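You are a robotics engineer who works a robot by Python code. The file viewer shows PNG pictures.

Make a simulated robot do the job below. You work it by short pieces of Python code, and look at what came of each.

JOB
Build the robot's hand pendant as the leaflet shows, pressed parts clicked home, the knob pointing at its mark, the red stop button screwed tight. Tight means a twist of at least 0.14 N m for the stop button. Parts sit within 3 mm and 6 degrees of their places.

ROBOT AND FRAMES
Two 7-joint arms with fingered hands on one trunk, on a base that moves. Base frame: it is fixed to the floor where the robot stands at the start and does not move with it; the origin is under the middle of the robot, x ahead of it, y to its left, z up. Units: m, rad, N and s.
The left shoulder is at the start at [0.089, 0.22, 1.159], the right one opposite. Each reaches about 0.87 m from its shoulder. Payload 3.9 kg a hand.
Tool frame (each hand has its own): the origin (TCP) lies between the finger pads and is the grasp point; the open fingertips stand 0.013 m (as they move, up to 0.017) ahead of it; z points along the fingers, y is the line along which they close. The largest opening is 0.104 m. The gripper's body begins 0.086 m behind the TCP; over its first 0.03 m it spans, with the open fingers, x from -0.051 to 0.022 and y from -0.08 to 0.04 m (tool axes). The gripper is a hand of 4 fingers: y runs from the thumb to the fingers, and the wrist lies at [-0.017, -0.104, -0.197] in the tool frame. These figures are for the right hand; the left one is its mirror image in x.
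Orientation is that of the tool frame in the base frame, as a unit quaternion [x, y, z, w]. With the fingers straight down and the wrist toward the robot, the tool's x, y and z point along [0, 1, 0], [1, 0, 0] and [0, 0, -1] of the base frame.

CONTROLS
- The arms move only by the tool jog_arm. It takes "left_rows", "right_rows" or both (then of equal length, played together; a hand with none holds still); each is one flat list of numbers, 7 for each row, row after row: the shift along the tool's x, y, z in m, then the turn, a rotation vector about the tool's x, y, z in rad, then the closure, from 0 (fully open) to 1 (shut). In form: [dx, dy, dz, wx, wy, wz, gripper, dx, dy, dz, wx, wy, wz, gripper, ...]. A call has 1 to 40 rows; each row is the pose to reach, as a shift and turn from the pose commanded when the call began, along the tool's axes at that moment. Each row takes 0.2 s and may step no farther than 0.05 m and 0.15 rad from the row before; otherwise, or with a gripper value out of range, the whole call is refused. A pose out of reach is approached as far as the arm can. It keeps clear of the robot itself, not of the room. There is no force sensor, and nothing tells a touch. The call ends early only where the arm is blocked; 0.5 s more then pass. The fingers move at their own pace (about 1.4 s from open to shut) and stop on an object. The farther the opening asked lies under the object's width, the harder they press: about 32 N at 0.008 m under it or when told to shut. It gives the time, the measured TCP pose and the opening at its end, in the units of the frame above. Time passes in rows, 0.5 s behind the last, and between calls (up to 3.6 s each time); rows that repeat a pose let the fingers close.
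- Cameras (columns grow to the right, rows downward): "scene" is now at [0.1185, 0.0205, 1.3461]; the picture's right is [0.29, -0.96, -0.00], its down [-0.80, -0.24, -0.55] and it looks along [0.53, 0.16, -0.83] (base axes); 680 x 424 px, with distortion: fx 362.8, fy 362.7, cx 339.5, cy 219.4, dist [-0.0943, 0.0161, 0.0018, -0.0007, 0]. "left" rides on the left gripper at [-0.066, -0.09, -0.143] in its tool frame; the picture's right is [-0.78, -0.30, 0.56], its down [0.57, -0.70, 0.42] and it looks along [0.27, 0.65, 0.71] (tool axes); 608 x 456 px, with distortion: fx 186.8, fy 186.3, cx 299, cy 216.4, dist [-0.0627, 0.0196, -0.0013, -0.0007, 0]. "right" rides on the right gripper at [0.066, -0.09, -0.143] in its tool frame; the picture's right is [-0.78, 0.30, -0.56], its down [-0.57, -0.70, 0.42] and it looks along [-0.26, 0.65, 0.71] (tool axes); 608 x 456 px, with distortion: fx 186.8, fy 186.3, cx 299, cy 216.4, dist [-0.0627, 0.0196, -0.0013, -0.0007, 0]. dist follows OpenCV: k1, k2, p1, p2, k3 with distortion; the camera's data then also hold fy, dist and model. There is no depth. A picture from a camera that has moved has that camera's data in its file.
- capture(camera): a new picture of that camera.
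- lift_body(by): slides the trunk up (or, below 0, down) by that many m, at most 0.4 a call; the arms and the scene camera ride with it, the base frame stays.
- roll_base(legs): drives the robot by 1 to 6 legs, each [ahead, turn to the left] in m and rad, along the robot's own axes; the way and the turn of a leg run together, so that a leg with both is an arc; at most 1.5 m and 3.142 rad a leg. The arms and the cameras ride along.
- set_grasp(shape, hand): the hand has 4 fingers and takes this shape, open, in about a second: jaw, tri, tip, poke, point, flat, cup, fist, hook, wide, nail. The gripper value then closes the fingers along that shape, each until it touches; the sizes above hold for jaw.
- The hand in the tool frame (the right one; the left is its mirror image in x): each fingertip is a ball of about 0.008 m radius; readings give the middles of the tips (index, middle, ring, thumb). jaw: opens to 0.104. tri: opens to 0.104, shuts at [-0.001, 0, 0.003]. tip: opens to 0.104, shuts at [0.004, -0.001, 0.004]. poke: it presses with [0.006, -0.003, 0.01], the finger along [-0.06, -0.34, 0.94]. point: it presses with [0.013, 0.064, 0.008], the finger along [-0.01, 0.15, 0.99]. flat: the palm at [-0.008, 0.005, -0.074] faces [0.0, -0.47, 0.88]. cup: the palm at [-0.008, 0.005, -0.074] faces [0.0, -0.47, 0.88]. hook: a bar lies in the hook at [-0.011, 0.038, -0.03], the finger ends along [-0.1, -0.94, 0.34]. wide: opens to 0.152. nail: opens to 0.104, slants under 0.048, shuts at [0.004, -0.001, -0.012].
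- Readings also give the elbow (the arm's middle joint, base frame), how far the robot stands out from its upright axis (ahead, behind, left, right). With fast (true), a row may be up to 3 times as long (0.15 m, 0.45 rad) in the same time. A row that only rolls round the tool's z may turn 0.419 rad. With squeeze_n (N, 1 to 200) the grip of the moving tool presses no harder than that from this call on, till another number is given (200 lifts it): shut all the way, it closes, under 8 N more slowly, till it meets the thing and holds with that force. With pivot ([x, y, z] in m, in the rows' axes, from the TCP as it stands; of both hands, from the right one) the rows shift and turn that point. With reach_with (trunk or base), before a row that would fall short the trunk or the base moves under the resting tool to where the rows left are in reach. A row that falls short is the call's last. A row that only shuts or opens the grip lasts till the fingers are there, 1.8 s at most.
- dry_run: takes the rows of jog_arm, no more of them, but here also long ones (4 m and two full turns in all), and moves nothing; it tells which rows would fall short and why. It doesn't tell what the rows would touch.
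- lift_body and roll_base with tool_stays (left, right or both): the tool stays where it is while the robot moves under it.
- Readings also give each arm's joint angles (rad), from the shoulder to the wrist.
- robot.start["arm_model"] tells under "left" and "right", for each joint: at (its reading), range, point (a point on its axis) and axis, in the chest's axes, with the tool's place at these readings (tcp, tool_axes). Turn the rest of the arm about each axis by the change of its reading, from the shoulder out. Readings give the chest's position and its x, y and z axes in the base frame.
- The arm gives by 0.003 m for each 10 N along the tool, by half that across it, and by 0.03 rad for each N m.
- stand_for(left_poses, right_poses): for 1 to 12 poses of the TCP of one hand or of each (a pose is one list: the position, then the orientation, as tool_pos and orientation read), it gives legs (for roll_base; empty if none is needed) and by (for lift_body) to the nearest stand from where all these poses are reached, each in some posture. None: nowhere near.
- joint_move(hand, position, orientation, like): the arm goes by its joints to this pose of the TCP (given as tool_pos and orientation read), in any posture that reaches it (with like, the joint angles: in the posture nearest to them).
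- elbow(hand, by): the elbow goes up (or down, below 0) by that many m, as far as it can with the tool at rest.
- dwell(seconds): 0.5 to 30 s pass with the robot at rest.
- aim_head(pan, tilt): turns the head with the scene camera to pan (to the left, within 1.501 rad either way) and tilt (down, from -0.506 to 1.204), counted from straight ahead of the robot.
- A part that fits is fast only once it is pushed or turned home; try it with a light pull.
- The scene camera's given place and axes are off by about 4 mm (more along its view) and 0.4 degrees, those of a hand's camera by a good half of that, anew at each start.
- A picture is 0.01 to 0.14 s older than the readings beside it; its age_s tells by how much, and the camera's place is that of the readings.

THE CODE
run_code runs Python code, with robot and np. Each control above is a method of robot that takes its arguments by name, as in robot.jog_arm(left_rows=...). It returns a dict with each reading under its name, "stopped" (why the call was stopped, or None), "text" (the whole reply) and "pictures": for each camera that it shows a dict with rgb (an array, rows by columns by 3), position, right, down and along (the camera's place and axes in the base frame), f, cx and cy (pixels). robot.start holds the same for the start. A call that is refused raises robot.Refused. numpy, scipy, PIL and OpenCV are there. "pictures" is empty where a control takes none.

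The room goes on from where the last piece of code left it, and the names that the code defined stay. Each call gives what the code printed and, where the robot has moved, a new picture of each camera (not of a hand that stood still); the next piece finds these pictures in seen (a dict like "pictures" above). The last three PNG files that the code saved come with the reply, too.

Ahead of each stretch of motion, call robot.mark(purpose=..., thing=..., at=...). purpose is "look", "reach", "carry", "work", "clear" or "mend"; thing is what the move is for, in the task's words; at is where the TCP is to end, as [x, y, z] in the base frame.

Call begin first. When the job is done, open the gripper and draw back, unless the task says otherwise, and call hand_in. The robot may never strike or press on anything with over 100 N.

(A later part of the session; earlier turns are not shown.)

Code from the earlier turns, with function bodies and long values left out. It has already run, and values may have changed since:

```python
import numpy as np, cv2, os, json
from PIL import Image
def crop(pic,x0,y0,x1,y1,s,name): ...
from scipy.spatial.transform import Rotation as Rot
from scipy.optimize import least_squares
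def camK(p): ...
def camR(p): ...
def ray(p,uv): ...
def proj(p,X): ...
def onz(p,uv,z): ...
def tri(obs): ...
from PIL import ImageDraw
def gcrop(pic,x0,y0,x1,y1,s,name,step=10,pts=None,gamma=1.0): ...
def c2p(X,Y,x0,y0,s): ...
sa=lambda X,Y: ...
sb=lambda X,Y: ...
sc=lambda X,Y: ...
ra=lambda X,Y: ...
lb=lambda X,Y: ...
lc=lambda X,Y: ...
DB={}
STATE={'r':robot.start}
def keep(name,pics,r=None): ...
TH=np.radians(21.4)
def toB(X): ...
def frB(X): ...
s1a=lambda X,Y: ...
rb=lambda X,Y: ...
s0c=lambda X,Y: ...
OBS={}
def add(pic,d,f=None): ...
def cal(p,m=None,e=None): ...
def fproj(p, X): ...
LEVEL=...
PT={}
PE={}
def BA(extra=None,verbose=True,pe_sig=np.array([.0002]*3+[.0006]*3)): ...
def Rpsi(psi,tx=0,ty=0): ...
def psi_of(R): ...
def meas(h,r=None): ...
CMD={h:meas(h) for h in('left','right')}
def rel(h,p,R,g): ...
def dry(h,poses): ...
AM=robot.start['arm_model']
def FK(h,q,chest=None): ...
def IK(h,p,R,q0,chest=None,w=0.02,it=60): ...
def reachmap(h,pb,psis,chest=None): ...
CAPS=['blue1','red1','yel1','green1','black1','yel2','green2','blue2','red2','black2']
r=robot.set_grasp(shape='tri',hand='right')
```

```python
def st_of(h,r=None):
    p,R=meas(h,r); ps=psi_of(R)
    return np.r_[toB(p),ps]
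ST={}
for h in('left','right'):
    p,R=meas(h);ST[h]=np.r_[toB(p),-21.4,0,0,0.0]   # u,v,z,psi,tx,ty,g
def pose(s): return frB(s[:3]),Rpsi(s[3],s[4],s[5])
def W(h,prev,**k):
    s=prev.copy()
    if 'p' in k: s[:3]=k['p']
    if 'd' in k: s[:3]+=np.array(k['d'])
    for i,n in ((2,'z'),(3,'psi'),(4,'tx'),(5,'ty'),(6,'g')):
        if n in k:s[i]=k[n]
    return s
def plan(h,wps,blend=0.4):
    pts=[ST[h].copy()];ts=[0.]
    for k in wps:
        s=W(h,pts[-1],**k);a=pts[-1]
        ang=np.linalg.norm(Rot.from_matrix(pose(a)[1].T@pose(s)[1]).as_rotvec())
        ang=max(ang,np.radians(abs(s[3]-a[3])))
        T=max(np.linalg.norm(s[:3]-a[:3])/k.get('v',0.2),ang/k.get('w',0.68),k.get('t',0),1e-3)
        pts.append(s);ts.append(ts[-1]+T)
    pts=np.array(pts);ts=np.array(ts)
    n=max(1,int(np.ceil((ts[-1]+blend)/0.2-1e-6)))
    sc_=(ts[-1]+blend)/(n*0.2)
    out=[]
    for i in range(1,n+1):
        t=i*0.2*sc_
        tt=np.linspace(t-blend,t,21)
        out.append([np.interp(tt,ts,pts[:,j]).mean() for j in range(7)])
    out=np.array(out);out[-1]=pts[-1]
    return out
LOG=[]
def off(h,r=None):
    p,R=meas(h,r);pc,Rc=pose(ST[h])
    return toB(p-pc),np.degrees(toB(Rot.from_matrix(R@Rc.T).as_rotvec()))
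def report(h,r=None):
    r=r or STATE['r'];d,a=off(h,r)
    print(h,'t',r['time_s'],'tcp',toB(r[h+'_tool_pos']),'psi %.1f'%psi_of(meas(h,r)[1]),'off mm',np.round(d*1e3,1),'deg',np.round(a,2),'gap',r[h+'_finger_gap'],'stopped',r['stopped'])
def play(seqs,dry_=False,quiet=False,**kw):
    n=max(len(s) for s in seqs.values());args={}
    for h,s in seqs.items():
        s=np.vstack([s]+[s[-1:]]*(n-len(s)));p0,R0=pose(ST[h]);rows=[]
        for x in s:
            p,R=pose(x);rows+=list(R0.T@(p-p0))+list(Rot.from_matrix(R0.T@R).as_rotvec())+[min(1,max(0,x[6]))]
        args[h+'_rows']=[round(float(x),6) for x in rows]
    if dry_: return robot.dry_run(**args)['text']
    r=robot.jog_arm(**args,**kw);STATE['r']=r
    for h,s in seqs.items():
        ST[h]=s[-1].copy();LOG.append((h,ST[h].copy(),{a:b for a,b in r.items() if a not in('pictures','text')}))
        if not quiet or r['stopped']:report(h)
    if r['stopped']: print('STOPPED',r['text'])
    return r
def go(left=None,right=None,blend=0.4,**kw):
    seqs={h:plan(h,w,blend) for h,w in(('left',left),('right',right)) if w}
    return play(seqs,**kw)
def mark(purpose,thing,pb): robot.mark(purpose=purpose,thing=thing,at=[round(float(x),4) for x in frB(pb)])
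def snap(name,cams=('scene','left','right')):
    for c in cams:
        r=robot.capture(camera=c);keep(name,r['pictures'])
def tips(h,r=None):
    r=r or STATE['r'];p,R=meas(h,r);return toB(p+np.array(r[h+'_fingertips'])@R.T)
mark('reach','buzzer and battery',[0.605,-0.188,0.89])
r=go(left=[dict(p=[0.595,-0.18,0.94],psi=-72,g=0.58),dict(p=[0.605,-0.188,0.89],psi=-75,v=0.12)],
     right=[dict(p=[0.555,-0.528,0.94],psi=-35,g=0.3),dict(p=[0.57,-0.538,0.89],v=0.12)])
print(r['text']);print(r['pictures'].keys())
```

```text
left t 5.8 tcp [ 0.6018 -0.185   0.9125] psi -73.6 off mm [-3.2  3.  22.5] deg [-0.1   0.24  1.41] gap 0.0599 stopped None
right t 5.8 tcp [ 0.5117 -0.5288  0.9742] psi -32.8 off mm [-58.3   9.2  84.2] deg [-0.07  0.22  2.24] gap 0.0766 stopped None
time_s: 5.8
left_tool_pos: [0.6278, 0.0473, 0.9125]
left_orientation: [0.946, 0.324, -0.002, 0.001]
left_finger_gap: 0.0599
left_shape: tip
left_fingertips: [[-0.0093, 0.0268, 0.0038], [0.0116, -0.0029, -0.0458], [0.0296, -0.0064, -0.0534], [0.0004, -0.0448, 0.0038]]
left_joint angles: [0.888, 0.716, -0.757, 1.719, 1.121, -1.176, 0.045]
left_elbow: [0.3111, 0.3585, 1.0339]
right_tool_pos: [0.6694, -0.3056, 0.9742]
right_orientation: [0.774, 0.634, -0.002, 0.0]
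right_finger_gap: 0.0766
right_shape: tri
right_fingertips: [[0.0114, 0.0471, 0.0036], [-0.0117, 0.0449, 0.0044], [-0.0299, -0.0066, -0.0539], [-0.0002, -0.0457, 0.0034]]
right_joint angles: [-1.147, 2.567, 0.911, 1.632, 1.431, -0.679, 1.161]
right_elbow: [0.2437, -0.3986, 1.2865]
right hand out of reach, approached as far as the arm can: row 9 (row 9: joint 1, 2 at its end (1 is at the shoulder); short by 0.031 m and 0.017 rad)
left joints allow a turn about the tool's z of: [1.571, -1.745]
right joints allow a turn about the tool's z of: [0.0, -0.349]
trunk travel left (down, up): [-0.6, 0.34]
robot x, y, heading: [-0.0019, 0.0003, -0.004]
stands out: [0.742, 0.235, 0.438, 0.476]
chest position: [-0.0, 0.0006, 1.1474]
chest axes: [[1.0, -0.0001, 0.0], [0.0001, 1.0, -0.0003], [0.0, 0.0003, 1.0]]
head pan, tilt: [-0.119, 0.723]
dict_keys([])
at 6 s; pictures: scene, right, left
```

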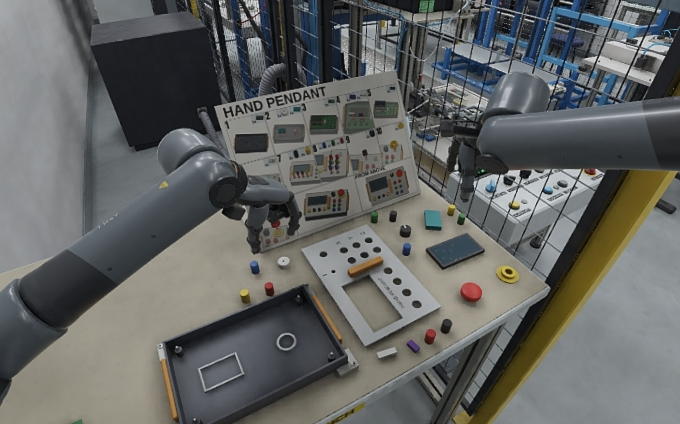

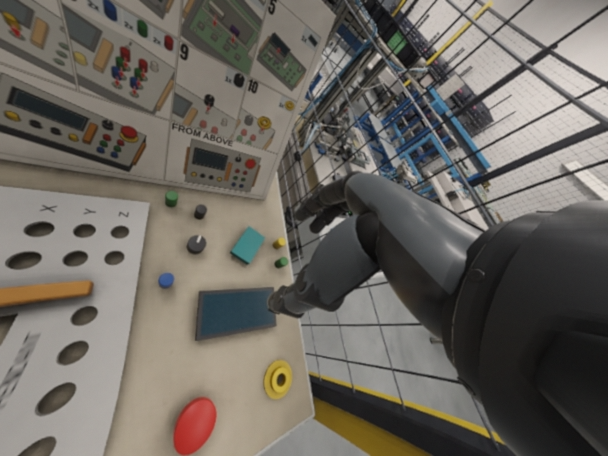

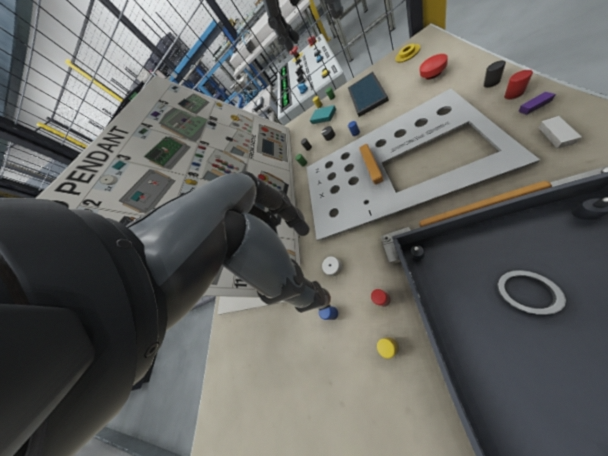

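```python
snap('s2')
qa=np.array(r['right_joint angles'])
def pathcheck(h,qa,qb,n=11):
    sx=1 if h=='right' else -1
    loc=np.array([[0.012*sx,0.06,0.004],[0,-0.06,0],[-0.051*sx,0.04,-0.086],[-0.051*sx,-0.08,-0.1],[0.066*sx,-0.09,-0.143],[-0.017*sx,-0.104,-0.197]])
    for t in np.linspace(0,1,n):
        q=qa+(qb-qa)*t;P,R,pts,_=FK(h,q)
        H=toB(P+loc@R.T)
        print('%.1f'%t,'tcp',np.round(toB(P),3),'hand vmin %.3f zmin %.3f'%(H[:,1].min(),H[:,2].min()),'elbow',np.round(toB(pts[3]),2),'wrist',np.round(toB(pts[5]),2))
print(toB(FK('right',qa)[0]))
for pb,ps in [([0.55,-0.52,0.95],-35),([0.45,-0.45,1.0],-20)]:
    qb,e,er,pts=IK('right',frB(pb),Rpsi(ps),[0.81,0.88,-0.83,1.34,0.83,-0.94,0.6]);print(qb,e)
    pathcheck('right',qa,qb)
```

```text
[ 0.5116 -0.5286  0.9734]
[ 0.9495  1.0481 -0.8559  1.617   0.8363 -1.2601  0.9915] 2.812866339393545e-06
0.0 tcp [ 0.512 -0.529  0.973] hand vmin -0.593 zmin 0.969 elbow [ 0.08 -0.46  1.28] wrist [ 0.42 -0.49  1.17]
0.1 tcp [ 0.465 -0.633  1.047] hand vmin -0.685 zmin 1.039 elbow [ 0.03 -0.47  1.3 ] wrist [ 0.37 -0.55  1.23]
0.2 tcp [ 0.403 -0.712  1.096] hand vmin -0.756 zmin 1.083 elbow [-0.02 -0.47  1.3 ] wrist [ 0.31 -0.6   1.27]
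0.3 tcp [ 0.34  -0.768  1.112] hand vmin -0.812 zmin 1.097 elbow [-0.06 -0.48  1.29] wrist [ 0.26 -0.64  1.28]
0.4 tcp [ 0.294 -0.8    1.095] hand vmin -0.848 zmin 1.082 elbow [-0.08 -0.49  1.25] wrist [ 0.22 -0.68  1.26]
0.5 tcp [ 0.277 -0.808  1.055] hand vmin -0.858 zmin 1.045 elbow [-0.09 -0.5   1.21] wrist [ 0.2  -0.69  1.23]
0.6 tcp [ 0.295 -0.792  1.007] hand vmin -0.845 zmin 1.002 elbow [-0.08 -0.51  1.17] wrist [ 0.22 -0.69  1.19]
0.7 tcp [ 0.343 -0.754  0.964] hand vmin -0.815 zmin 0.963 elbow [-0.06 -0.52  1.13] wrist [ 0.26 -0.67  1.16]
0.8 tcp [ 0.411 -0.693  0.939] hand vmin -0.761 zmin 0.935 elbow [-0.01 -0.52  1.11] wrist [ 0.32 -0.63  1.13]
0.9 tcp [ 0.484 -0.613  0.934] hand vmin -0.683 zmin 0.929 elbow [ 0.05 -0.52  1.09] wrist [ 0.39 -0.56  1.13]
1.0 tcp [ 0.55 -0.52  0.95] hand vmin -0.585 zmin 0.946 elbow [ 0.11 -0.5   1.1 ] wrist [ 0.45 -0.47  1.15]
[ 0.741   1.38   -0.6326  2.1467  1.0436 -1.259   0.929 ] 1.0959798995912453e-05
0.0 tcp [ 0.512 -0.529  0.973] hand vmin -0.593 zmin 0.969 elbow [ 0.08 -0.46  1.28] wrist [ 0.42 -0.49  1.17]
0.1 tcp [ 0.473 -0.593  1.024] hand vmin -0.648 zmin 1.020 elbow [ 0.04 -0.46  1.3 ] wrist [ 0.38 -0.52  1.21]
0.2 tcp [ 0.428 -0.642  1.059] hand vmin -0.691 zmin 1.052 elbow [ 0.   -0.47  1.31] wrist [ 0.34 -0.55  1.24]
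0.3 tcp [ 0.385 -0.675  1.076] hand vmin -0.721 zmin 1.068 elbow [-0.04 -0.48  1.3 ] wrist [ 0.3  -0.57  1.26]
0.4 tcp [ 0.352 -0.691  1.075] hand vmin -0.738 zmin 1.067 elbow [-0.06 -0.48  1.28] wrist [ 0.27 -0.59  1.26]
0.5 tcp [ 0.335 -0.69   1.061] hand vmin -0.741 zmin 1.054 elbow [-0.08 -0.49  1.26] wrist [ 0.25 -0.59  1.25]
0.6 tcp [ 0.337 -0.672  1.039] hand vmin -0.728 zmin 1.034 elbow [-0.09 -0.5   1.23] wrist [ 0.25 -0.59  1.23]
0.7 tcp [ 0.355 -0.637  1.017] hand vmin -0.699 zmin 1.015 elbow [-0.08 -0.51  1.2 ] wrist [ 0.26 -0.57  1.21]
0.8 tcp [ 0.385 -0.587  1.002] hand vmin -0.653 zmin 0.998 elbow [-0.06 -0.52  1.17] wrist [ 0.29 -0.54  1.2 ]
0.9 tcp [ 0.419 -0.524  0.996] hand vmin -0.590 zmin 0.992 elbow [-0.03 -0.53  1.15] wrist [ 0.32 -0.49  1.19]
1.0 tcp [ 0.45 -0.45  1.  ] hand vmin -0.512 zmin 0.996 elbow [ 0.01 -0.53  1.13] wrist [ 0.35 -0.43  1.2 ]
at 6 s; pictures: none, as the robot has not moved
```

```python
def resync(h,g=None):
    p,R=meas(h);ST[h][:3]=toB(p);ST[h][3]=ST[h][3]+((psi_of(R)-ST[h][3]+180)%360-180)
    if g is not None:ST[h][6]=g
resync('left');resync('right')
for via,ps in [([0.40,-0.47,0.97],-20),([0.33,-0.45,0.97],-10),([0.30,-0.48,1.0],0),([0.30,-0.40,0.95],0),([0.30,-0.5,0.93],-20),([0.29,-0.53,1.1],-21)]:
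    t=go(right=[dict(p=via,psi=ps),dict(p=[0.45,-0.48,0.91],psi=-25),dict(p=[0.57,-0.538,0.89],psi=-35),dict(z=0.83)],dry_=True)
    print(via,ps,t[:420],'\n')
```

```text
[0.4, -0.47, 0.97] -20 right hand would fall short: row 8, 9, 10, 11, 12 (row 8: joint 1, 2 at its end (1 is at the shoulder); short by 0.036 m and 0.052 rad; another posture of the arm reaches the last pose; with reach_with the robot looks for a place from which the rows are in reach)
right fingertips at the last pose, as now bent (base frame): [[0.772, -0.293, 0.825], [0.767, -0.314, 0.825], [0.712, -0.321, 0.883], [0.681, -0.282, 0.826] 

[0.33, -0.45, 0.97] -10 right hand would fall short: row 11, 12, 13, 14, 15, 16 (row 11: joint 1, 2 at its end (1 is at the shoulder); short by 0.004 m and 0.0 rad; another posture of the arm reaches the last pose; with reach_with the robot looks for a place from which the rows are in reach)
right fingertips at the last pose, as now bent (base frame): [[0.772, -0.293, 0.825], [0.767, -0.314, 0.825], [0.712, -0.321, 0.883], [0.681, -0.282, 0 

[0.3, -0.48, 1.0] 0 right hand would fall short: row 13, 14, 15, 16, 17 (row 13: joint 1, 2 at its end (1 is at the shoulder); short by 0.038 m and 0.052 rad; another posture of the arm reaches the last pose; with reach_with the robot looks for a place from which the rows are in reach)
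right fingertips at the last pose, as now bent (base frame): [[0.772, -0.293, 0.825], [0.767, -0.314, 0.825], [0.712, -0.321, 0.883], [0.681, -0.282, 0.8 

[0.3, -0.4, 0.95] 0 right hand would fall short: row 14, 15, 16, 17, 18 (row 14: joint 1, 2 at its end (1 is at the shoulder); short by 0.039 m and 0.052 rad; another posture of the arm reaches the last pose; with reach_with the robot looks for a place from which the rows are in reach)
right fingertips at the last pose, as now bent (base frame): [[0.772, -0.293, 0.825], [0.767, -0.314, 0.825], [0.712, -0.321, 0.883], [0.681, -0.282, 0.8 

[0.3, -0.5, 0.93] -20 right hand would fall short: row 12, 13, 14, 15, 16, 17 (row 12: joint 1, 2 at its end (1 is at the shoulder); short by 0.005 m and 0.0 rad; another posture of the arm reaches the last pose; with reach_with the robot looks for a place from which the rows are in reach)
right fingertips at the last pose, as now bent (base frame): [[0.772, -0.293, 0.825], [0.767, -0.314, 0.825], [0.712, -0.321, 0.883], [0.681, -0.282, 0 

[0.29, -0.53, 1.1] -21 right hand would fall short: row 16, 17, 18, 19, 20 (row 16: joint 1, 2 at its end (1 is at the shoulder); short by 0.038 m and 0.052 rad; another posture of the arm reaches the last pose; with reach_with the robot looks for a place from which the rows are in reach)
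right fingertips at the last pose, as now bent (base frame): [[0.772, -0.293, 0.825], [0.767, -0.314, 0.825], [0.712, -0.321, 0.883], [0.681, -0.282, 0.8
at 6 s; pictures: scene, left
```

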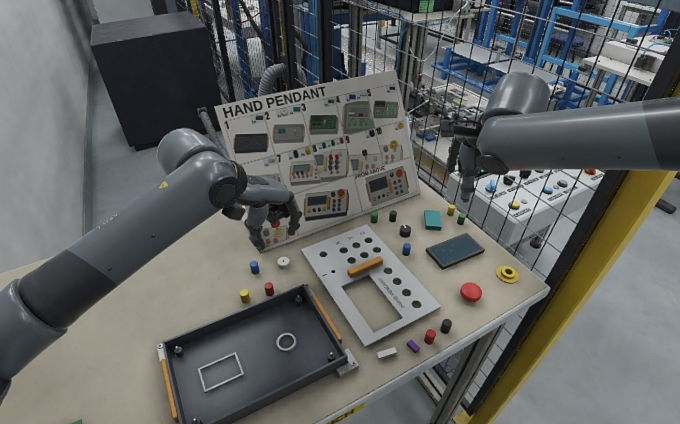

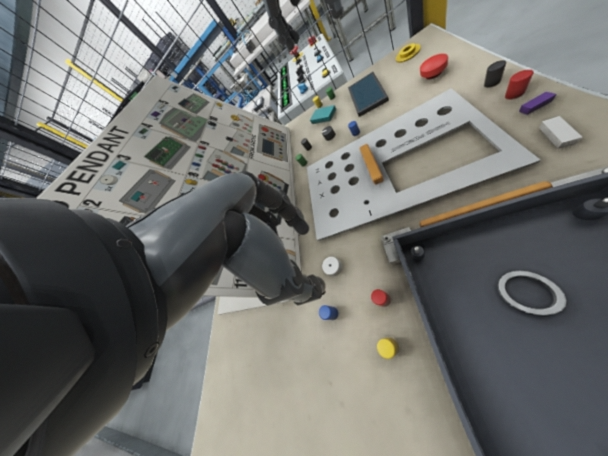

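```python
lo,hi=np.array(AM['right']['range']).T
def jac(h,q):
    P,R,pts,axs=FK(h,q);return np.r_[np.cross(axs,P-pts).T,0.3*axs.T],pts,axs
def follow(h,q,pa,psa,pb,psb,n=15):
    for t in np.linspace(0,1,n)[1:]:
        q,e,er,pts=IK(h,frB(np.array(pa)*(1-t)+np.array(pb)*t),Rpsi(psa*(1-t)+psb*t),q,w=0,it=6)
    return q,e
def lower(h,q,n=120):
    P,R,pts,_=FK(h,q);z0=pts[3,2];tr=[]
    for i in range(n):
        J,pts,axs=jac(h,q);nv=np.linalg.svd(J)[2][-1]
        dz=sum(np.cross(axs[j],pts[3]-pts[j])[2]*nv[j] for j in range(3))
        q2=q-0.06*nv*np.sign(dz)
        if (q2<lo).any() or (q2>hi).any():break
        q,e,er,pts=IK(h,P,R,q2,w=0,it=2);tr.append(pts[3,2])
        if pts[3,2]<1.05:break
    return q,z0,pts[3,2]
for via,ps in [([0.42,-0.5,0.97],-30),([0.38,-0.48,0.97],-20),([0.33,-0.45,0.97],-10),([0.30,-0.48,1.0],0),([0.30,-0.40,0.95],0),([0.30,-0.5,0.93],-20),([0.36,-0.55,0.97],-30),([0.4,-0.55,1.05],-30)]:
    q,e=follow('right',qa,ST['right'][:3],ST['right'][3],via,ps)
    q2,z0,z1=lower('right',q)
    print(via,ps,np.round(q,2),'%.3f'%e,'->',np.round(q2,2),'%.2f %.2f'%(z0,z1))
loc=np.array([[0.012,0.06,0.004],[0,-0.06,0],[-0.051,0.04,-0.086],[-0.051,-0.08,-0.1],[0.066,-0.09,-0.143],[-0.06,-0.104,-0.197]])
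res=[]
for u in(0.25,0.32,0.4):
  for v in(-0.45,-0.35,-0.25):
    for z in(0.97,1.05):
      for ps in(-20,20,60):
        for seed in ([0.74,1.38,-0.63,2.14,1.04,-1.26,0.93],[-0.08,1.5,0.65,2.2,1.5,-1.5,0.57],[0.9,0.6,-1.2,2.1,0.6,-1.2,0.8]):
            qb,e,er,pts=IK('right',frB([u,v,z]),Rpsi(ps),seed,w=0.002,it=15)
            if e>0.002 or qb[1]>1.6:continue
            vm=1;dev=0;zm=2;A=toB(FK('right',qa)[0]);B=np.array([u,v,z])
            for t in np.linspace(0,1,9):
                P,R,_,_=FK('right',qa+(qb-qa)*t);H=toB(P+loc@R.T);vm=min(vm,H[:,1].min());zm=min(zm,H[:,2].min())
            res.append((round(vm,3),round(zm,3),u,v,z,ps,np.round(qb,2),round(pts[3,2],2)))
res.sort(key=lambda x:-x[0])
for x in res[:12]:print(x)
```

```text
[0.42, -0.5, 0.97] -30 [-1.03  2.22  0.84  2.06  1.18 -0.76  1.26] 0.000 -> [-1.15  2.2   0.97  2.05  1.16 -0.79  1.24] 1.28 1.27
[0.38, -0.48, 0.97] -20 [-1.    2.04  0.84  2.21  1.17 -0.74  1.04] 0.000 -> [-1.13  2.03  0.97  2.21  1.16 -0.76  1.04] 1.26 1.26
[0.33, -0.45, 0.97] -10 [-0.99  1.81  0.86  2.4   1.21 -0.78  0.79] 0.000 -> [-0.09  1.22  0.16  2.44  1.04 -1.32  0.56] 1.23 1.05
[0.3, -0.48, 1.0] 0 [-0.95  1.64  0.97  2.35  1.57 -0.88  0.28] 0.000 -> [-0.17  1.16  0.42  2.38  1.31 -1.39  0.22] 1.20 1.04
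[0.3, -0.4, 0.95] 0 [-1.04  1.72  0.84  2.51  1.16 -0.74  0.67] 0.017 -> [-1.04  1.72  0.84  2.51  1.16 -0.74  0.67] 1.22 1.22
[0.3, -0.5, 0.93] -20 [-1.09  1.72  0.78  2.36  1.01 -0.74  0.92] 0.000 -> [-0.31  1.18  0.23  2.4   0.91 -1.23  0.6 ] 1.22 1.04
[0.36, -0.55, 0.97] -30 [-1.01  1.97  0.82  2.12  1.18 -0.78  1.04] 0.000 -> [-1.14  1.96  0.94  2.11  1.17 -0.78  1.04] 1.25 1.25
[0.4, -0.55, 1.05] -30 [-0.9   2.09  0.93  1.97  1.45 -0.91  0.91] 0.000 -> [-1.15  2.07  1.19  1.96  1.41 -0.95  0.91] 1.27 1.26
(np.float64(-0.615), np.float64(0.969), 0.32, -0.35, 1.05, 20, array([ 0.04,  1.52,  0.32,  2.51,  1.68, -1.2 ,  0.27]), np.float64(1.14))
(np.float64(-0.63), np.float64(0.969), 0.32, -0.45, 1.05, -20, array([-0.17,  1.53,  0.44,  2.46,  1.29, -1.32,  0.84]), np.float64(1.15))
(np.float64(-0.631), np.float64(0.969), 0.25, -0.35, 1.05, 60, array([ 0.02,  1.26,  0.5 ,  2.42,  2.1 , -1.58, -0.48]), np.float64(1.07))
(np.float64(-0.631), np.float64(0.969), 0.32, -0.25, 1.05, 60, array([ 0.79,  1.55, -0.36,  2.46,  2.09, -1.13, -0.28]), np.float64(1.18))
(np.float64(-0.634), np.float64(0.969), 0.32, -0.25, 1.05, 60, array([ 0.72,  1.49, -0.29,  2.46,  2.04, -1.18, -0.25]), np.float64(1.17))
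(np.float64(-0.636), np.float64(0.969), 0.32, -0.25, 1.05, 60, array([ 0.69,  1.45, -0.26,  2.46,  2.02, -1.21, -0.24]), np.float64(1.16))
(np.float64(-0.643), np.float64(0.959), 0.32, -0.25, 0.97, 60, array([ 0.59,  1.48, -0.45,  2.51,  1.82, -1.04, -0.3 ]), np.float64(1.15))
(np.float64(-0.645), np.float64(0.95), 0.25, -0.35, 0.97, 60, array([-0.14,  1.17,  0.37,  2.48,  1.88, -1.49, -0.6 ]), np.float64(1.04))
(np.float64(-0.646), np.float64(0.969), 0.25, -0.45, 1.05, 20, array([-0.22,  1.16,  0.72,  2.41,  1.72, -1.55, -0.09]), np.float64(1.05))
(np.float64(-0.647), np.float64(0.969), 0.32, -0.35, 1.05, 60, array([ 0.4 ,  1.45,  0.03,  2.26,  2.1 , -1.38, -0.53]), np.float64(1.14))
(np.float64(-0.651), np.float64(0.949), 0.32, -0.25, 0.97, 60, array([ 0.46,  1.34, -0.32,  2.51,  1.74, -1.17, -0.28]), np.float64(1.1))
(np.float64(-0.652), np.float64(0.963), 0.32, -0.45, 0.97, -20, array([-0.26,  1.46,  0.22,  2.49,  1.01, -1.19,  0.88]), np.float64(1.12))
at 6 s; pictures: none, as the robot has not moved
```

```python
mark('mend','battery',[0.315,-0.465,0.99])
r=go(right=[dict(p=[0.315,-0.465,0.99],psi=-6)])
print(r['right_joint angles'],r['right_elbow'])
if r['right_joint angles'][1]<1.85:
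    r=robot.elbow(hand='right',by=-0.2);STATE['r']=r
    print(r['right_joint angles'],r['right_elbow'],r['stopped']);report('right')
print(go(right=[dict(p=[0.54,-0.52,0.92],psi=-35),dict(p=[0.57,-0.538,0.89]),dict(z=0.83),dict(z=0.93),dict(p=[0.45,-0.25,0.93],psi=30),dict(p=[0.44,-0.02,0.9],psi=90),dict(z=0.83)],dry_=True)[:400])
```

```text
right t 8.3 tcp [ 0.3131 -0.4669  0.9889] psi -5.7 off mm [-1.9 -1.9 -1.1] deg [ 0.12 -0.2   0.29] gap 0.0737 stopped None
[-0.712, 1.644, 0.705, 2.4, 1.37, -0.909, 0.522] [0.0471, -0.5085, 1.1888]
[-0.04, 0.984, 0.286, 2.424, 1.082, -1.541, 0.33] [0.0883, -0.4698, 0.9925] None
right t 10.0 tcp [ 0.3134 -0.4664  0.9885] psi -5.7 off mm [-1.6 -1.4 -1.5] deg [ 0.31 -0.08  0.29] gap 0.0737 stopped None
right hand would fall short: row 29 (row 29: the arm would meet the other arm; short by 0.023 m and 0.035 rad; another posture of the arm reaches the last pose; with reach_with the robot looks for a place from which the rows are in reach)
right fingertips at the last pose, as now bent (base frame): [[0.389, 0.178, 0.825], [0.409, 0.186, 0.825], [0.446, 0.146, 0.883], [0.432, 0.1, 0.826]]
at 10 s; pictures: scene, right
```

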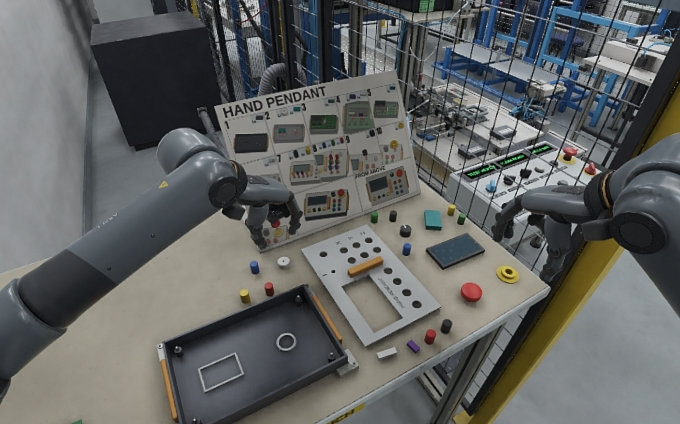

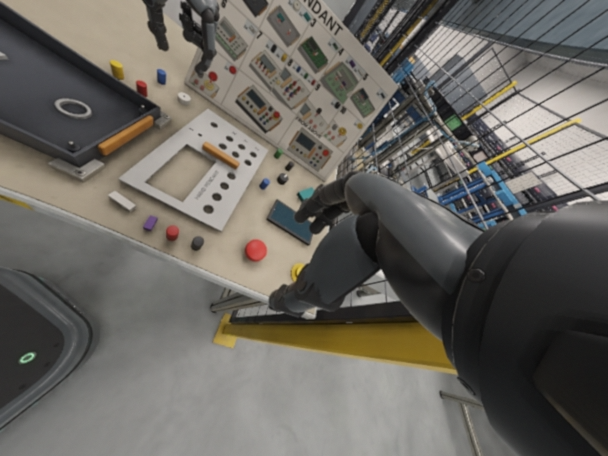

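```python
snap('s3',('right',))
from scipy.ndimage import map_coordinates, gaussian_filter1d
def C(n): 
    p=DB[n] if isinstance(n,str) else n
    return cal(p,None,PE.get(n) if isinstance(n,str) else None)
def PB(n,Xb): return fproj(C(n),frB(np.asarray(Xb,float).reshape(-1,3)))
def ZB(n,uv,z): return toB(onz(C(n),uv,z))
def profiles(img,uv,nrm,rng):
    t=np.arange(-rng-1.5,rng+1.5001,0.1)
    xs=uv[:,0:1]+nrm[:,0:1]*t;ys=uv[:,1:2]+nrm[:,1:2]*t
    im=np.asarray(img,float)
    if im.ndim==2: im=im[...,None]
    return t,np.stack([map_coordinates(im[...,c],[ys,xs],order=3,mode='nearest') for c in range(im.shape[2])],-1)
def edges(img,uv,nrm,mode,rng):
    # returns offset along normal, strength
    H,Wd=img.shape[:2]
    x0=int(max(0,uv[:,0].min()-rng-8));x1=int(min(Wd,uv[:,0].max()+rng+9));y0=int(max(0,uv[:,1].min()-rng-8));y1=int(min(H,uv[:,1].max()+rng+9))
    if x1-x0<4 or y1-y0<4:return np.zeros(len(uv)),np.zeros(len(uv))
    t,P=profiles(img[y0:y1,x0:x1],uv-[x0,y0],nrm,rng)
    D=gaussian_filter1d(P,4,axis=1,order=1)*10
    if mode=='+':G=D.mean(2)
    elif mode=='-':G=-D.mean(2)
    elif mode=='ridge':G=-gaussian_filter1d(P.mean(2),9,axis=1,order=2)*100
    elif mode=='valley':G=gaussian_filter1d(P.mean(2),9,axis=1,order=2)*100
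    elif mode=='any':G=np.sqrt((D**2).mean(2))
    else: G=D@np.array(mode,float)
    ok=np.abs(t)<=rng+1e-6;G=G[:,ok];t=t[ok]
    i=G.argmax(1);s=G[np.arange(len(G)),i].copy()
    s[(i==0)|(i==len(t)-1)]=0
    s[(uv[:,0]<2)|(uv[:,0]>Wd-3)|(uv[:,1]<2)|(uv[:,1]>H-3)]=0
    return t[i],s
def circ(c,r,n=32,a0=0,a1=360):
    a=np.radians(np.linspace(a0,a1,n,endpoint=(a1-a0)<360));d=np.c_[np.cos(a),np.sin(a),0*a]
    return np.array(c)+r*d,np.c_[-np.sin(a),np.cos(a),0*a],d
def imnorm(cam,X,T,O):
    uv=fproj(cam,frB(X));t=fproj(cam,frB(X+1e-4*T))-uv;o=fproj(cam,frB(X+1e-4*O))-uv
    n=np.c_[t[:,1],-t[:,0]];n/=np.linalg.norm(n,axis=1)[:,None]
    n*=np.sign((n*o).sum(1))[:,None]
    return uv,n
def fitcirc(n,c,r,mode,rng=2.5,minS=6,a0=0,a1=360,sh=None,freeR=True):
    cam=C(n);X,T,O=circ(c,r,40,a0,a1);uv,nr=imnorm(cam,X,T,O)
    rad=((fproj(cam,frB(X+1e-3*O))-uv)*nr).sum(1)
    x=np.zeros(3)
    if sh is not None:x[:2]=sh
    for it in range(4):
        d,s=edges(cam['rgb'],uv+x[:2]+nr*(rad*x[2])[:,None],nr,mode,rng if it<2 else 1.3)
        ok=s>max(minS,0.3*np.percentile(s,75))
        if ok.sum()<14:return None
        A=np.c_[nr,rad*freeR][ok];dd=d[ok]
        f=least_squares(lambda y:np.r_[A@y-dd,0.05*y[2]],np.zeros(3),loss='soft_l1',f_scale=0.2);x+=f.x
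    return fproj(cam,frB(c))[0]+x[:2],r+x[2]*1e-3,np.sqrt(np.mean(f.fun**2)),ok.mean(),x[:2]
def B(k):return toB(PT[k])
HOLES={k:0.0082 for k in['p_f1','p_f2','p_f3','p_n1','p_n2','p_n3','p_r1','p_r2','p_r3','p_r4']};HOLES['p_stop']=0.0075;HOLES['p_knob']=0.0038
def autoholes(n,extra=(),rng=2.5,verbose=True):
    out=[]
    for k,r_,mode in [(k,r_,'+') for k,r_ in HOLES.items()]+list(extra):
        uv=PB(n,B(k))[0];H,Wd=DB[n]['rgb'].shape[:2]
        if not(8<uv[0]<Wd-8 and 8<uv[1]<H-8):continue
        f=fitcirc(n,B(k),r_,mode,rng)
        if f is None or f[3]<0.8 or f[2]>0.35 or abs(f[1]-r_)>0.0013:out.append(k+':x');continue
        OBS.setdefault(k,{})[n]=f[0];out.append('%s:%.1f(%.2f)'%(k,f[1]*1e3,f[2]))
    if verbose:print(n,*out)
EX=[('ring',0.0145,'ridge')]
for n in['s0_scene','s1_scene','s0_left','s0_right','s2_left','s2_right','s3_right']:autoholes(n,EX)
names,sd=BA()
gcrop(DB['s2_left'],290,20,608,370,4,'a.png',step=20,pts=fproj(C('s2_left'),np.array(list(PT.values()))))
gcrop(DB['s2_right'],100,170,330,456,4.5,'b.png',step=20,pts=fproj(C('s2_right'),np.array(list(PT.values()))))
```

```text
s0_scene p_f1:8.4(0.08) p_f2:8.1(0.10) p_f3:8.2(0.12) p_n1:8.6(0.13) p_n2:8.3(0.08) p_n3:8.3(0.12) p_r1:8.2(0.11) p_r2:8.5(0.11) p_r3:8.4(0.08) p_r4:8.6(0.09) p_stop:7.7(0.13) p_knob:3.5(0.07) ring:14.2(0.06)
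s1_scene p_f1:8.3(0.08) p_f2:8.2(0.13) p_f3:8.3(0.18) p_n1:8.5(0.09) p_n2:8.5(0.10) p_n3:8.3(0.09) p_r1:8.4(0.14) p_r2:8.3(0.10) p_r3:8.3(0.09) p_r4:8.4(0.12) p_stop:7.6(0.10) p_knob:3.6(0.11) ring:14.2(0.07)
s0_left p_f1:8.0(0.07) p_f2:7.9(0.07) p_f3:8.0(0.07) p_n1:8.2(0.06) p_n2:8.1(0.06) p_n3:7.9(0.09) p_r1:8.1(0.08) p_r2:8.2(0.08) p_r3:8.2(0.05) p_r4:8.3(0.08) p_stop:7.1(0.07) p_knob:3.1(0.08) ring:14.1(0.05)
s0_right p_f1:7.8(0.08) p_f2:7.8(0.06) p_f3:7.5(0.07) p_n1:8.0(0.07) p_n2:7.7(0.04) p_n3:7.7(0.07) p_r1:7.9(0.08) p_r2:7.6(0.07) p_r3:8.0(0.05) p_r4:8.1(0.04) p_stop:7.2(0.09) p_knob:3.4(0.06)
s2_left p_f1:7.9(0.07) p_f2:7.8(0.07) p_f3:7.8(0.06) p_n1:8.0(0.10) p_n2:8.1(0.10) p_n3:7.9(0.11) p_r1:7.9(0.08) p_r2:8.2(0.09) p_r3:8.2(0.10) p_r4:8.3(0.11) p_stop:7.6(0.08) p_knob:3.4(0.08) ring:x
s2_right p_f1:8.5(0.13) p_f2:8.4(0.11) p_f3:8.4(0.11) p_n1:8.6(0.14) p_n2:8.5(0.11) p_n3:8.4(0.10) p_r1:8.6(0.18) p_r2:8.6(0.19) p_r3:8.7(0.22)
s3_right p_f1:7.5(0.06) p_f2:7.7(0.09) p_f3:7.3(0.11) p_n1:7.7(0.11) p_n2:7.6(0.11) p_n3:7.4(0.09) p_r1:7.8(0.15) p_r2:7.9(0.06) p_r3:8.0(0.06) p_r4:8.2(0.07) p_stop:7.0(0.08) p_knob:3.4(0.06) ring:14.0(0.14)
scene mm [-0.9783 -0.1914  4.2649] mrad [4.8716 1.4165 0.5828] sd [0.9 1.3 1.3 1.5 1.3 1.3]
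left mm [ 2.6328  0.2595 -3.5413] mrad [-1.0797 -6.7052 -0.8394] sd [1.1 0.8 1.4 1.4 2.3 1.2]
right mm [-0.3879  1.0852  0.22  ] mrad [-1.2165 -0.7297 -1.6664] sd [0.9 1.  1.3 1.2 1.4 1.4]
s0_left 52 rms 0.25 [ 0.06 -0.1   0.04  0.09 -0.17 -0.26] [('bat1', array([ 0.3, -1. ])), ('bat3', array([-0.2,  0.8])), ('leaf1', array([-0.1,  1.3]))]
s0_right 42 rms 0.26 [ 0.01  0.02  0.03 -0.53  0.3   0.26] [('bat3', array([0.5, 0.8])), ('blue1', array([ 0.1, -0.8])), ('black2', array([-0.2, -1. ]))]
s0_scene 54 rms 0.22 [-0.03  0.06 -0.03 -0.23 -0.11 -0.67] [('d4', array([ 0.8, -0.5]))]
s1_scene 39 rms 0.20 [ 0.03 -0.06  0.03  0.29  0.13  0.69] []
s2_left 12 rms 0.09 [-0.04  0.1  -0.06 -0.13  0.02  0.23] []
s2_right 9 rms 0.05 [ 0.06  0.09  0.03  0.1   0.03 -0.43] []
s3_right 13 rms 0.07 [-0.08 -0.1  -0.07  0.33 -0.37  0.07] []
at 10 s; pictures: a.png, b.png
```

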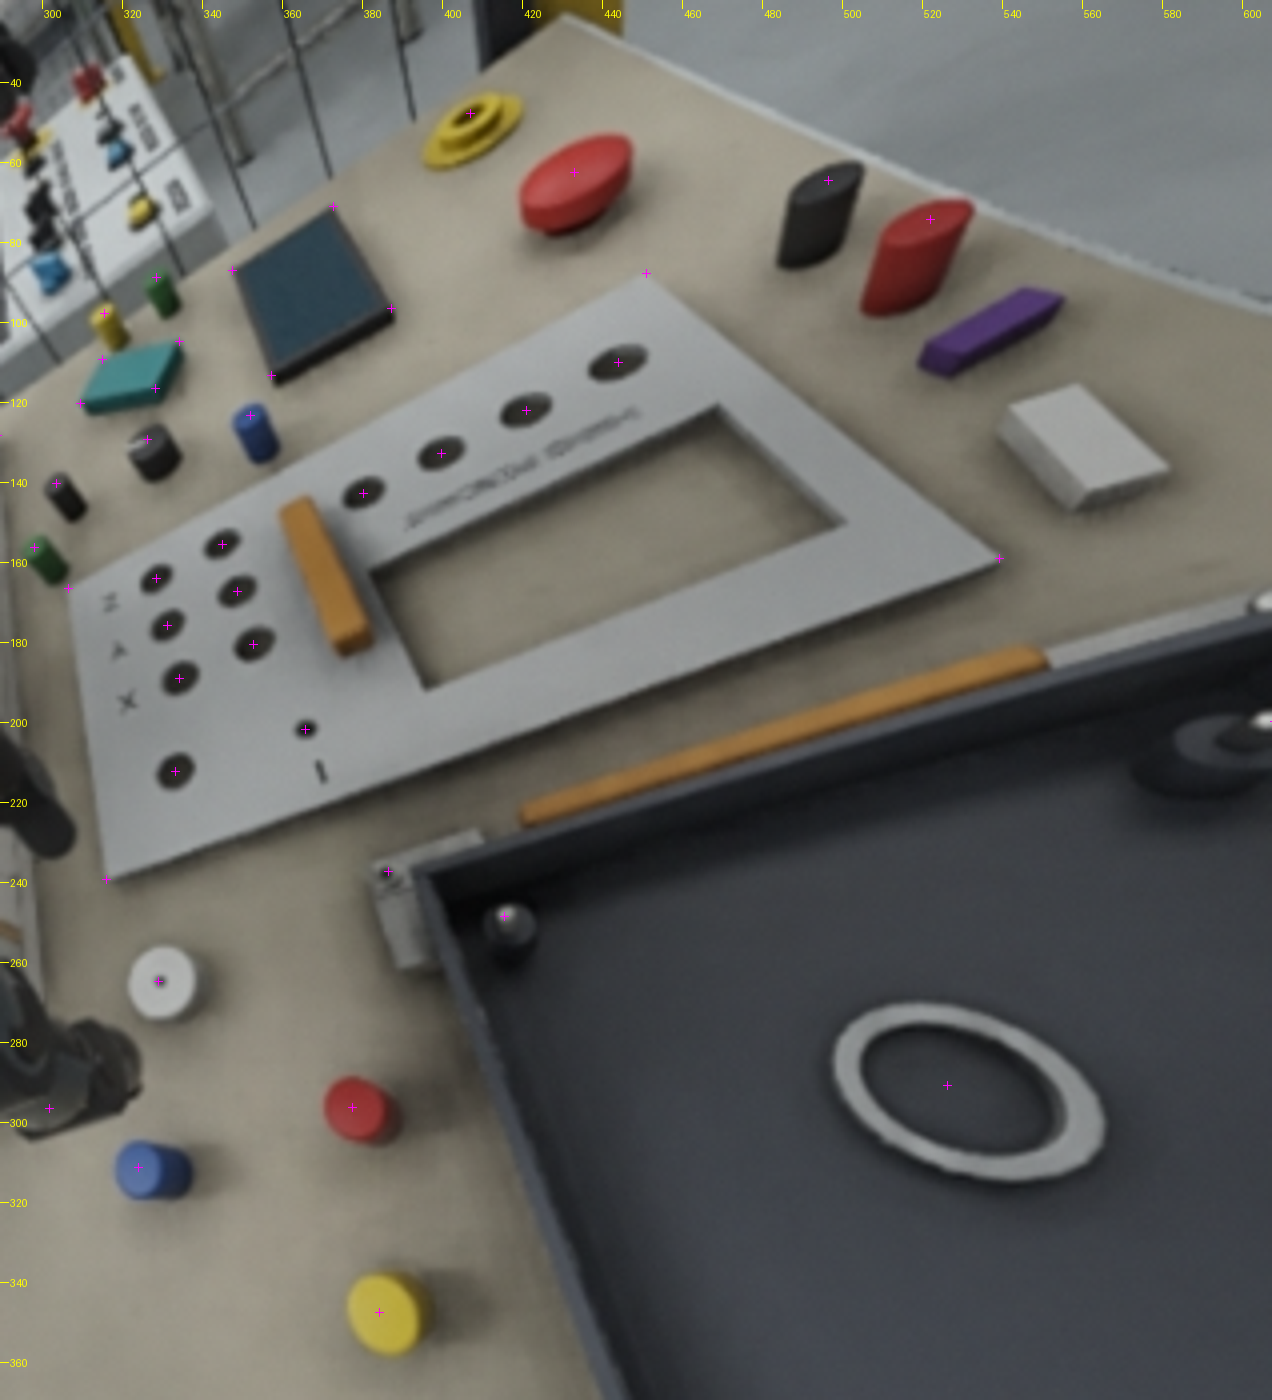

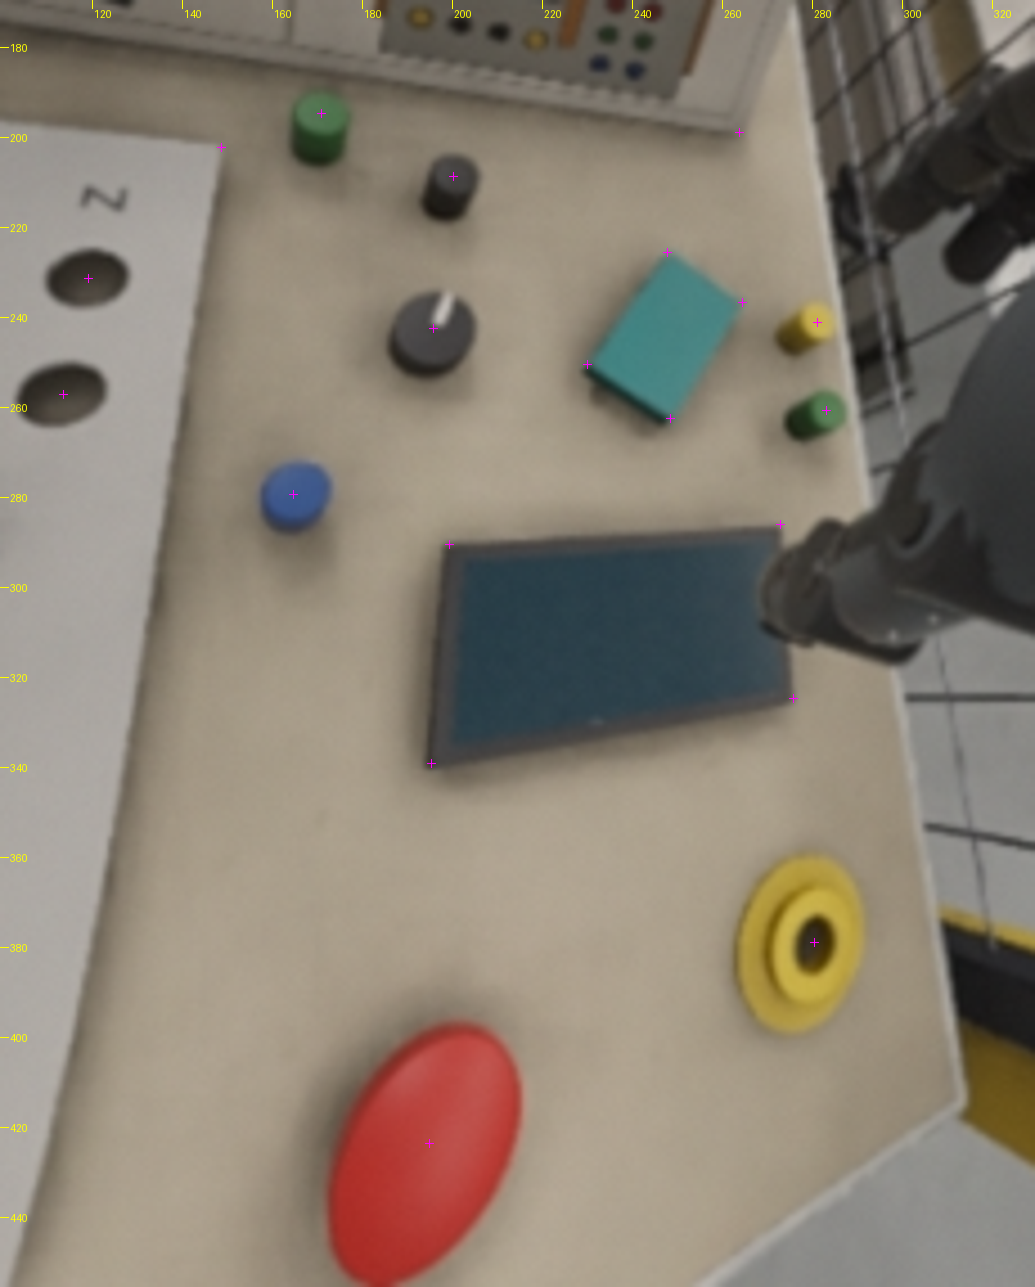

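```python
add('s2_left',dict(buzz=(160,981),red1=(353,1107),blue1=(137,1168),yel1=(384,1314),p_c1=(107,880),p_c3=(646,273),p_c4=(1001,560),p_c2=(68,588),pin2=(507,914)),lambda X,Y:c2p(X,Y,290,20,4))
add('s2_right',dict(green1=(321,114),black1=(454,175),yel2=(817,323),green2=(827,412),blue2=(298,490),collar=(815,943),p_c2=(222,146),bat1=(670,251),bat2=(743,303),bat3=(670,418),bat4=(589,366),d1=(447,544),d2=(780,526),d3=(794,700),d4=(430,767),leaf2=(741,134)),lambda X,Y:c2p(X,Y,100,170,4.5))
for k in['bat1','bat2','bat3','bat4','leaf1']:OBS[k].pop('s0_left',None)
f=fitcirc('s2_left',B('ring'),0.0158,'-',rng=3);print(f);OBS['ring']['s2_left']=f[0]
names,sd=BA()
print({k:np.round(B(k),4).tolist() for k in['buzz','ring','rect1','rect2','rect3','rect4','pin1','pin2','pin3','pin4','bat1','bat2','bat3','bat4','p_stop','leaf2','blue1']},sd[names.index('buzz')])
def seg(a,b,o,n=12,m=0.12):
    a=np.array(a,float);b=np.array(b,float);t=np.linspace(m,1-m,n)[:,None];T=(b-a)/np.linalg.norm(b-a)
    return a+(b-a)*t,np.tile(T,(n,1)),np.tile(np.array(o,float),(n,1))
def axes2(psi):
    a=np.radians(psi);return np.array([np.cos(a),np.sin(a),0]),np.array([-np.sin(a),np.cos(a),0])
def m_box(p,cp,top='any',sil='any',sides=True,n=12):
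    c=np.array([p['u'],p['v'],p['z']]);e1,e2=axes2(p['psi']);out=[];dz=np.array([0,0,p.get('h',0)])
    cs=[c+s1*p['a']/2*e1+s2*p['b']/2*e2 for s1,s2 in((1,1),(1,-1),(-1,-1),(-1,1))];ns=[e1,-e2,-e1,e2]
    vis=[(cp-cs[i])@ns[i]/np.linalg.norm(cp-cs[i]) for i in range(4)]
    for i in range(4):
        a,b=cs[i],cs[(i+1)%4];v_=p.get('_vis',vis)[i]
        if v_<-0.02 or not sides: out.append(seg(a,b,ns[i],n)+(sil,))
        elif v_>0.25:
            if top:out.append(seg(a,b,ns[i],n)+(top,))
            out.append(seg(a-dz,b-dz,ns[i],n)+(sil,))
    return out
def m_cyl(p,cp,top='any',sil='any',n=14):
    c=np.array([p['u'],p['v'],p['z']]);d=cp-c;az=np.degrees(np.arctan2(d[1],d[0]));dz=np.array([0,0,p['h']])
    out=[circ(c,p['r'],n,az+95,az+265)+(sil,),circ(c-dz,p['r'],n,az-80,az+80)+(sil,)]
    if top:out.append(circ(c,p['r'],n,az-55,az+55)+(top,))
    for s in(1,-1):
        e=axes2(az+s*np.degrees(np.arccos(min(1,p['r']/np.hypot(d[0],d[1])))))[0]
        out.append(seg(c+e*p['r'],c+e*p['r']-dz,e,6)+(sil,))
    return out
def fitmodel(model,p0,free,pics,rngs=(2.5,1.8,1.3,1.3),minS=4,mask=None,draw=None,bias=False,pad=14,s=None,verbose=True,gamma=1.0):
    p=dict(p0);cams={n:C(n) for n in pics};cps={n:toB(cams[n]['position']) for n in pics}
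    sc_={k:(1.0 if k in('psi','tx','ty','ang') else 1e-3) for k in free}
    def samples(pp,n):
        E=model(pp,cps[n]);return [np.vstack([e[j] for e in E]) for j in range(3)],[(len(e[0]),e[3]) for e in E]
    for rng in rngs:
        data={}
        for n in pics:
            (X,T,O),md=samples(p,n);uv,nr=imnorm(cams[n],X,T,O);i=0;d=np.zeros(len(X));st=d.copy()
            for m,mode in md:
                d[i:i+m],st[i:i+m]=edges(cams[n]['rgb'],uv[i:i+m],nr[i:i+m],mode,rng);i+=m
            ok=st>minS
            if mask is not None: ok&=mask(n,uv,X)
            data[n]=(uv+nr*d[:,None],nr,ok,len(X))
        def res(x):
            pp=dict(p)
            for k,y in zip(free,x):pp[k]=p[k]+y*sc_[k]
            r=[]
            for n in pics:
                (X,T,O),_=samples(pp,n);e,nr,ok,m=data[n]
                if len(X)!=m:r.append(np.ones(ok.sum()));continue
                r.append((((fproj(cams[n],frB(X))-e)*nr).sum(1))[ok])
            return np.r_[np.concatenate(r),0.02*x]
        f=least_squares(res,np.zeros(len(free)),loss='cauchy',f_scale=0.35)
        for k,y in zip(free,f.x):p[k]=p[k]+y*sc_[k]
    if verbose:print({k:(round(float(v),2) if k in('psi','tx','ty','ang') else round(float(v)*1e3,1)) for k,v in p.items() if k[0]!='_'},'med %.2f'%np.median(np.abs(f.fun)),'n',[int(data[n][2].sum()) for n in pics])
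    if draw:overlay(model,p,pics,draw,pad=pad,s=s,data=data,gamma=gamma)
    return p
def overlay(model,p,pics,name,pad=14,s=None,data=None,size=420,gamma=1.0):
    ims=[]
    for n in pics:
        cam=C(n);E=model(p,toB(cam['position']));uv=fproj(cam,frB(np.vstack([e[0] for e in E])));H,Wd=cam['rgb'].shape[:2]
        x0=int(np.clip(uv[:,0].min()-pad,0,Wd-10));x1=int(np.clip(uv[:,0].max()+pad,x0+10,Wd));y0=int(np.clip(uv[:,1].min()-pad,0,H-10));y1=int(np.clip(uv[:,1].max()+pad,y0+10,H))
        ss=s or size/max(x1-x0,y1-y0)
        a=255*(cam['rgb'][y0:y1,x0:x1]/255.)**gamma
        im=Image.fromarray(a.astype(np.uint8)).resize((int((x1-x0)*ss),int((y1-y0)*ss)),Image.BICUBIC);d=ImageDraw.Draw(im)
        for u,v in uv:
            X=(u-x0+.5)*ss;Y=(v-y0+.5)*ss;d.rectangle([X-1,Y-1,X,Y],fill=(255,0,255))
        d.text((2,2),'%s %d,%d x%.2f'%(n,x0,y0,ss),fill=(255,255,0));ims.append(im)
    nc=min(3,len(ims));w=max(i.width for i in ims);h=max(i.height for i in ims)
    out=Image.new('RGB',(w*nc,h*((len(ims)+nc-1)//nc)))
    for i,im in enumerate(ims):out.paste(im,((i%nc)*w,(i//nc)*h))
    out.save(name)
b=B('buzz')
pbz=fitmodel(m_cyl,dict(u=b[0],v=b[1],z=b[2],r=0.012,h=0.01),['u','v','z','r','h'],['s0_scene','s1_scene','s0_left','s0_right','s2_left','s3_right'],draw='a.png',pad=8)
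b=(B('bat1')+B('bat3'))/2
pbat=fitmodel(m_box,dict(u=b[0],v=b[1],z=b[2],psi=-35.5,a=0.055,b=0.035,h=0.009),['u','v','z','psi','a','b','h'],['s0_scene','s1_scene','s0_left','s0_right','s2_left','s2_right'],draw='b.png',pad=8)
```

```text
(array([527.8127, 291.0401]), np.float64(0.016157750984874004), np.float64(0.10671810522453155), np.float64(1.0), array([1.4378, 0.1529]))
scene mm [-1.1413 -0.5268  4.1844] mrad [4.7098 1.6793 0.5705] sd [0.9 1.2 1.2 1.3 1.2 1.2]
left mm [ 2.0296  0.2385 -3.3939] mrad [-0.8407 -5.3328 -0.9436] sd [1.  0.8 1.2 1.2 1.5 1.1]
right mm [-0.3692  1.2212 -0.0356] mrad [-0.7452 -0.7284 -1.1631] sd [0.9 0.9 1.2 1.2 1.3 1.2]
s0_left 47 rms 0.18 [ 0.05 -0.09  0.03 -0.11 -0.31 -0.34] [('d4', array([0.1, 0.8]))]
s0_right 42 rms 0.27 [ 0.    0.02  0.05 -0.7   0.38  0.27] [('d1', array([-0.8, -0.3])), ('blue1', array([ 0.2, -0.9])), ('black2', array([-0.2, -1. ]))]
s0_scene 54 rms 0.21 [-0.02  0.06 -0.01 -0.25 -0.06 -0.61] [('d4', array([ 0.8, -0.5]))]
s1_scene 39 rms 0.21 [ 0.02 -0.06  0.02  0.31  0.09  0.63] [('p_c4', array([-0.7,  0.5]))]
s2_left 22 rms 0.11 [-0.03  0.1  -0.04  0.08  0.16  0.3 ] []
s2_right 25 rms 0.13 [ 0.03  0.11  0.06  0.15  0.01 -0.51] []
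s3_right 13 rms 0.09 [-0.03 -0.11 -0.11  0.41 -0.44  0.14] []
{'buzz': [0.6058, -0.1921, 0.8337], 'ring': [0.4408, -0.1304, 0.8293], 'rect1': [0.4591, 0.0089, 0.83], 'rect2': [0.4594, -0.0498, 0.8299], 'rect3': [0.4205, -0.0504, 0.8299], 'rect4': [0.4201, 0.0085, 0.83], 'pin1': [0.5021, 0.0305, 0.8465], 'pin2': [0.5031, -0.1807, 0.8467], 'pin3': [0.3795, -0.1818, 0.8464], 'pin4': [0.3779, 0.0294, 0.8466], 'bat1': [0.6006, -0.5393, 0.8317], 'bat2': [0.5811, -0.5682, 0.8318], 'bat3': [0.5366, -0.5351, 0.8318], 'bat4': [0.5556, -0.5072, 0.8317], 'p_stop': [0.5884, -0.2712, 0.829], 'leaf2': [0.6654, -0.5793, 0.8233], 'blue1': [0.6173, -0.1364, 0.8425]} [0.0007 0.0006 0.0016]
{'u': 606.0, 'v': -192.3, 'z': 832.7, 'r': 11.9, 'h': 0.0} med 0.10 n [54, 54, 54, 54, 54, 54]
{'u': 568.3, 'v': -537.4, 'z': 832.4, 'psi': -34.9, 'a': 55.0, 'b': 35.0, 'h': 11.4} med 0.11 n [48, 48, 72, 48, 70, 48]
at 10 s; pictures: a.png, b.png
```

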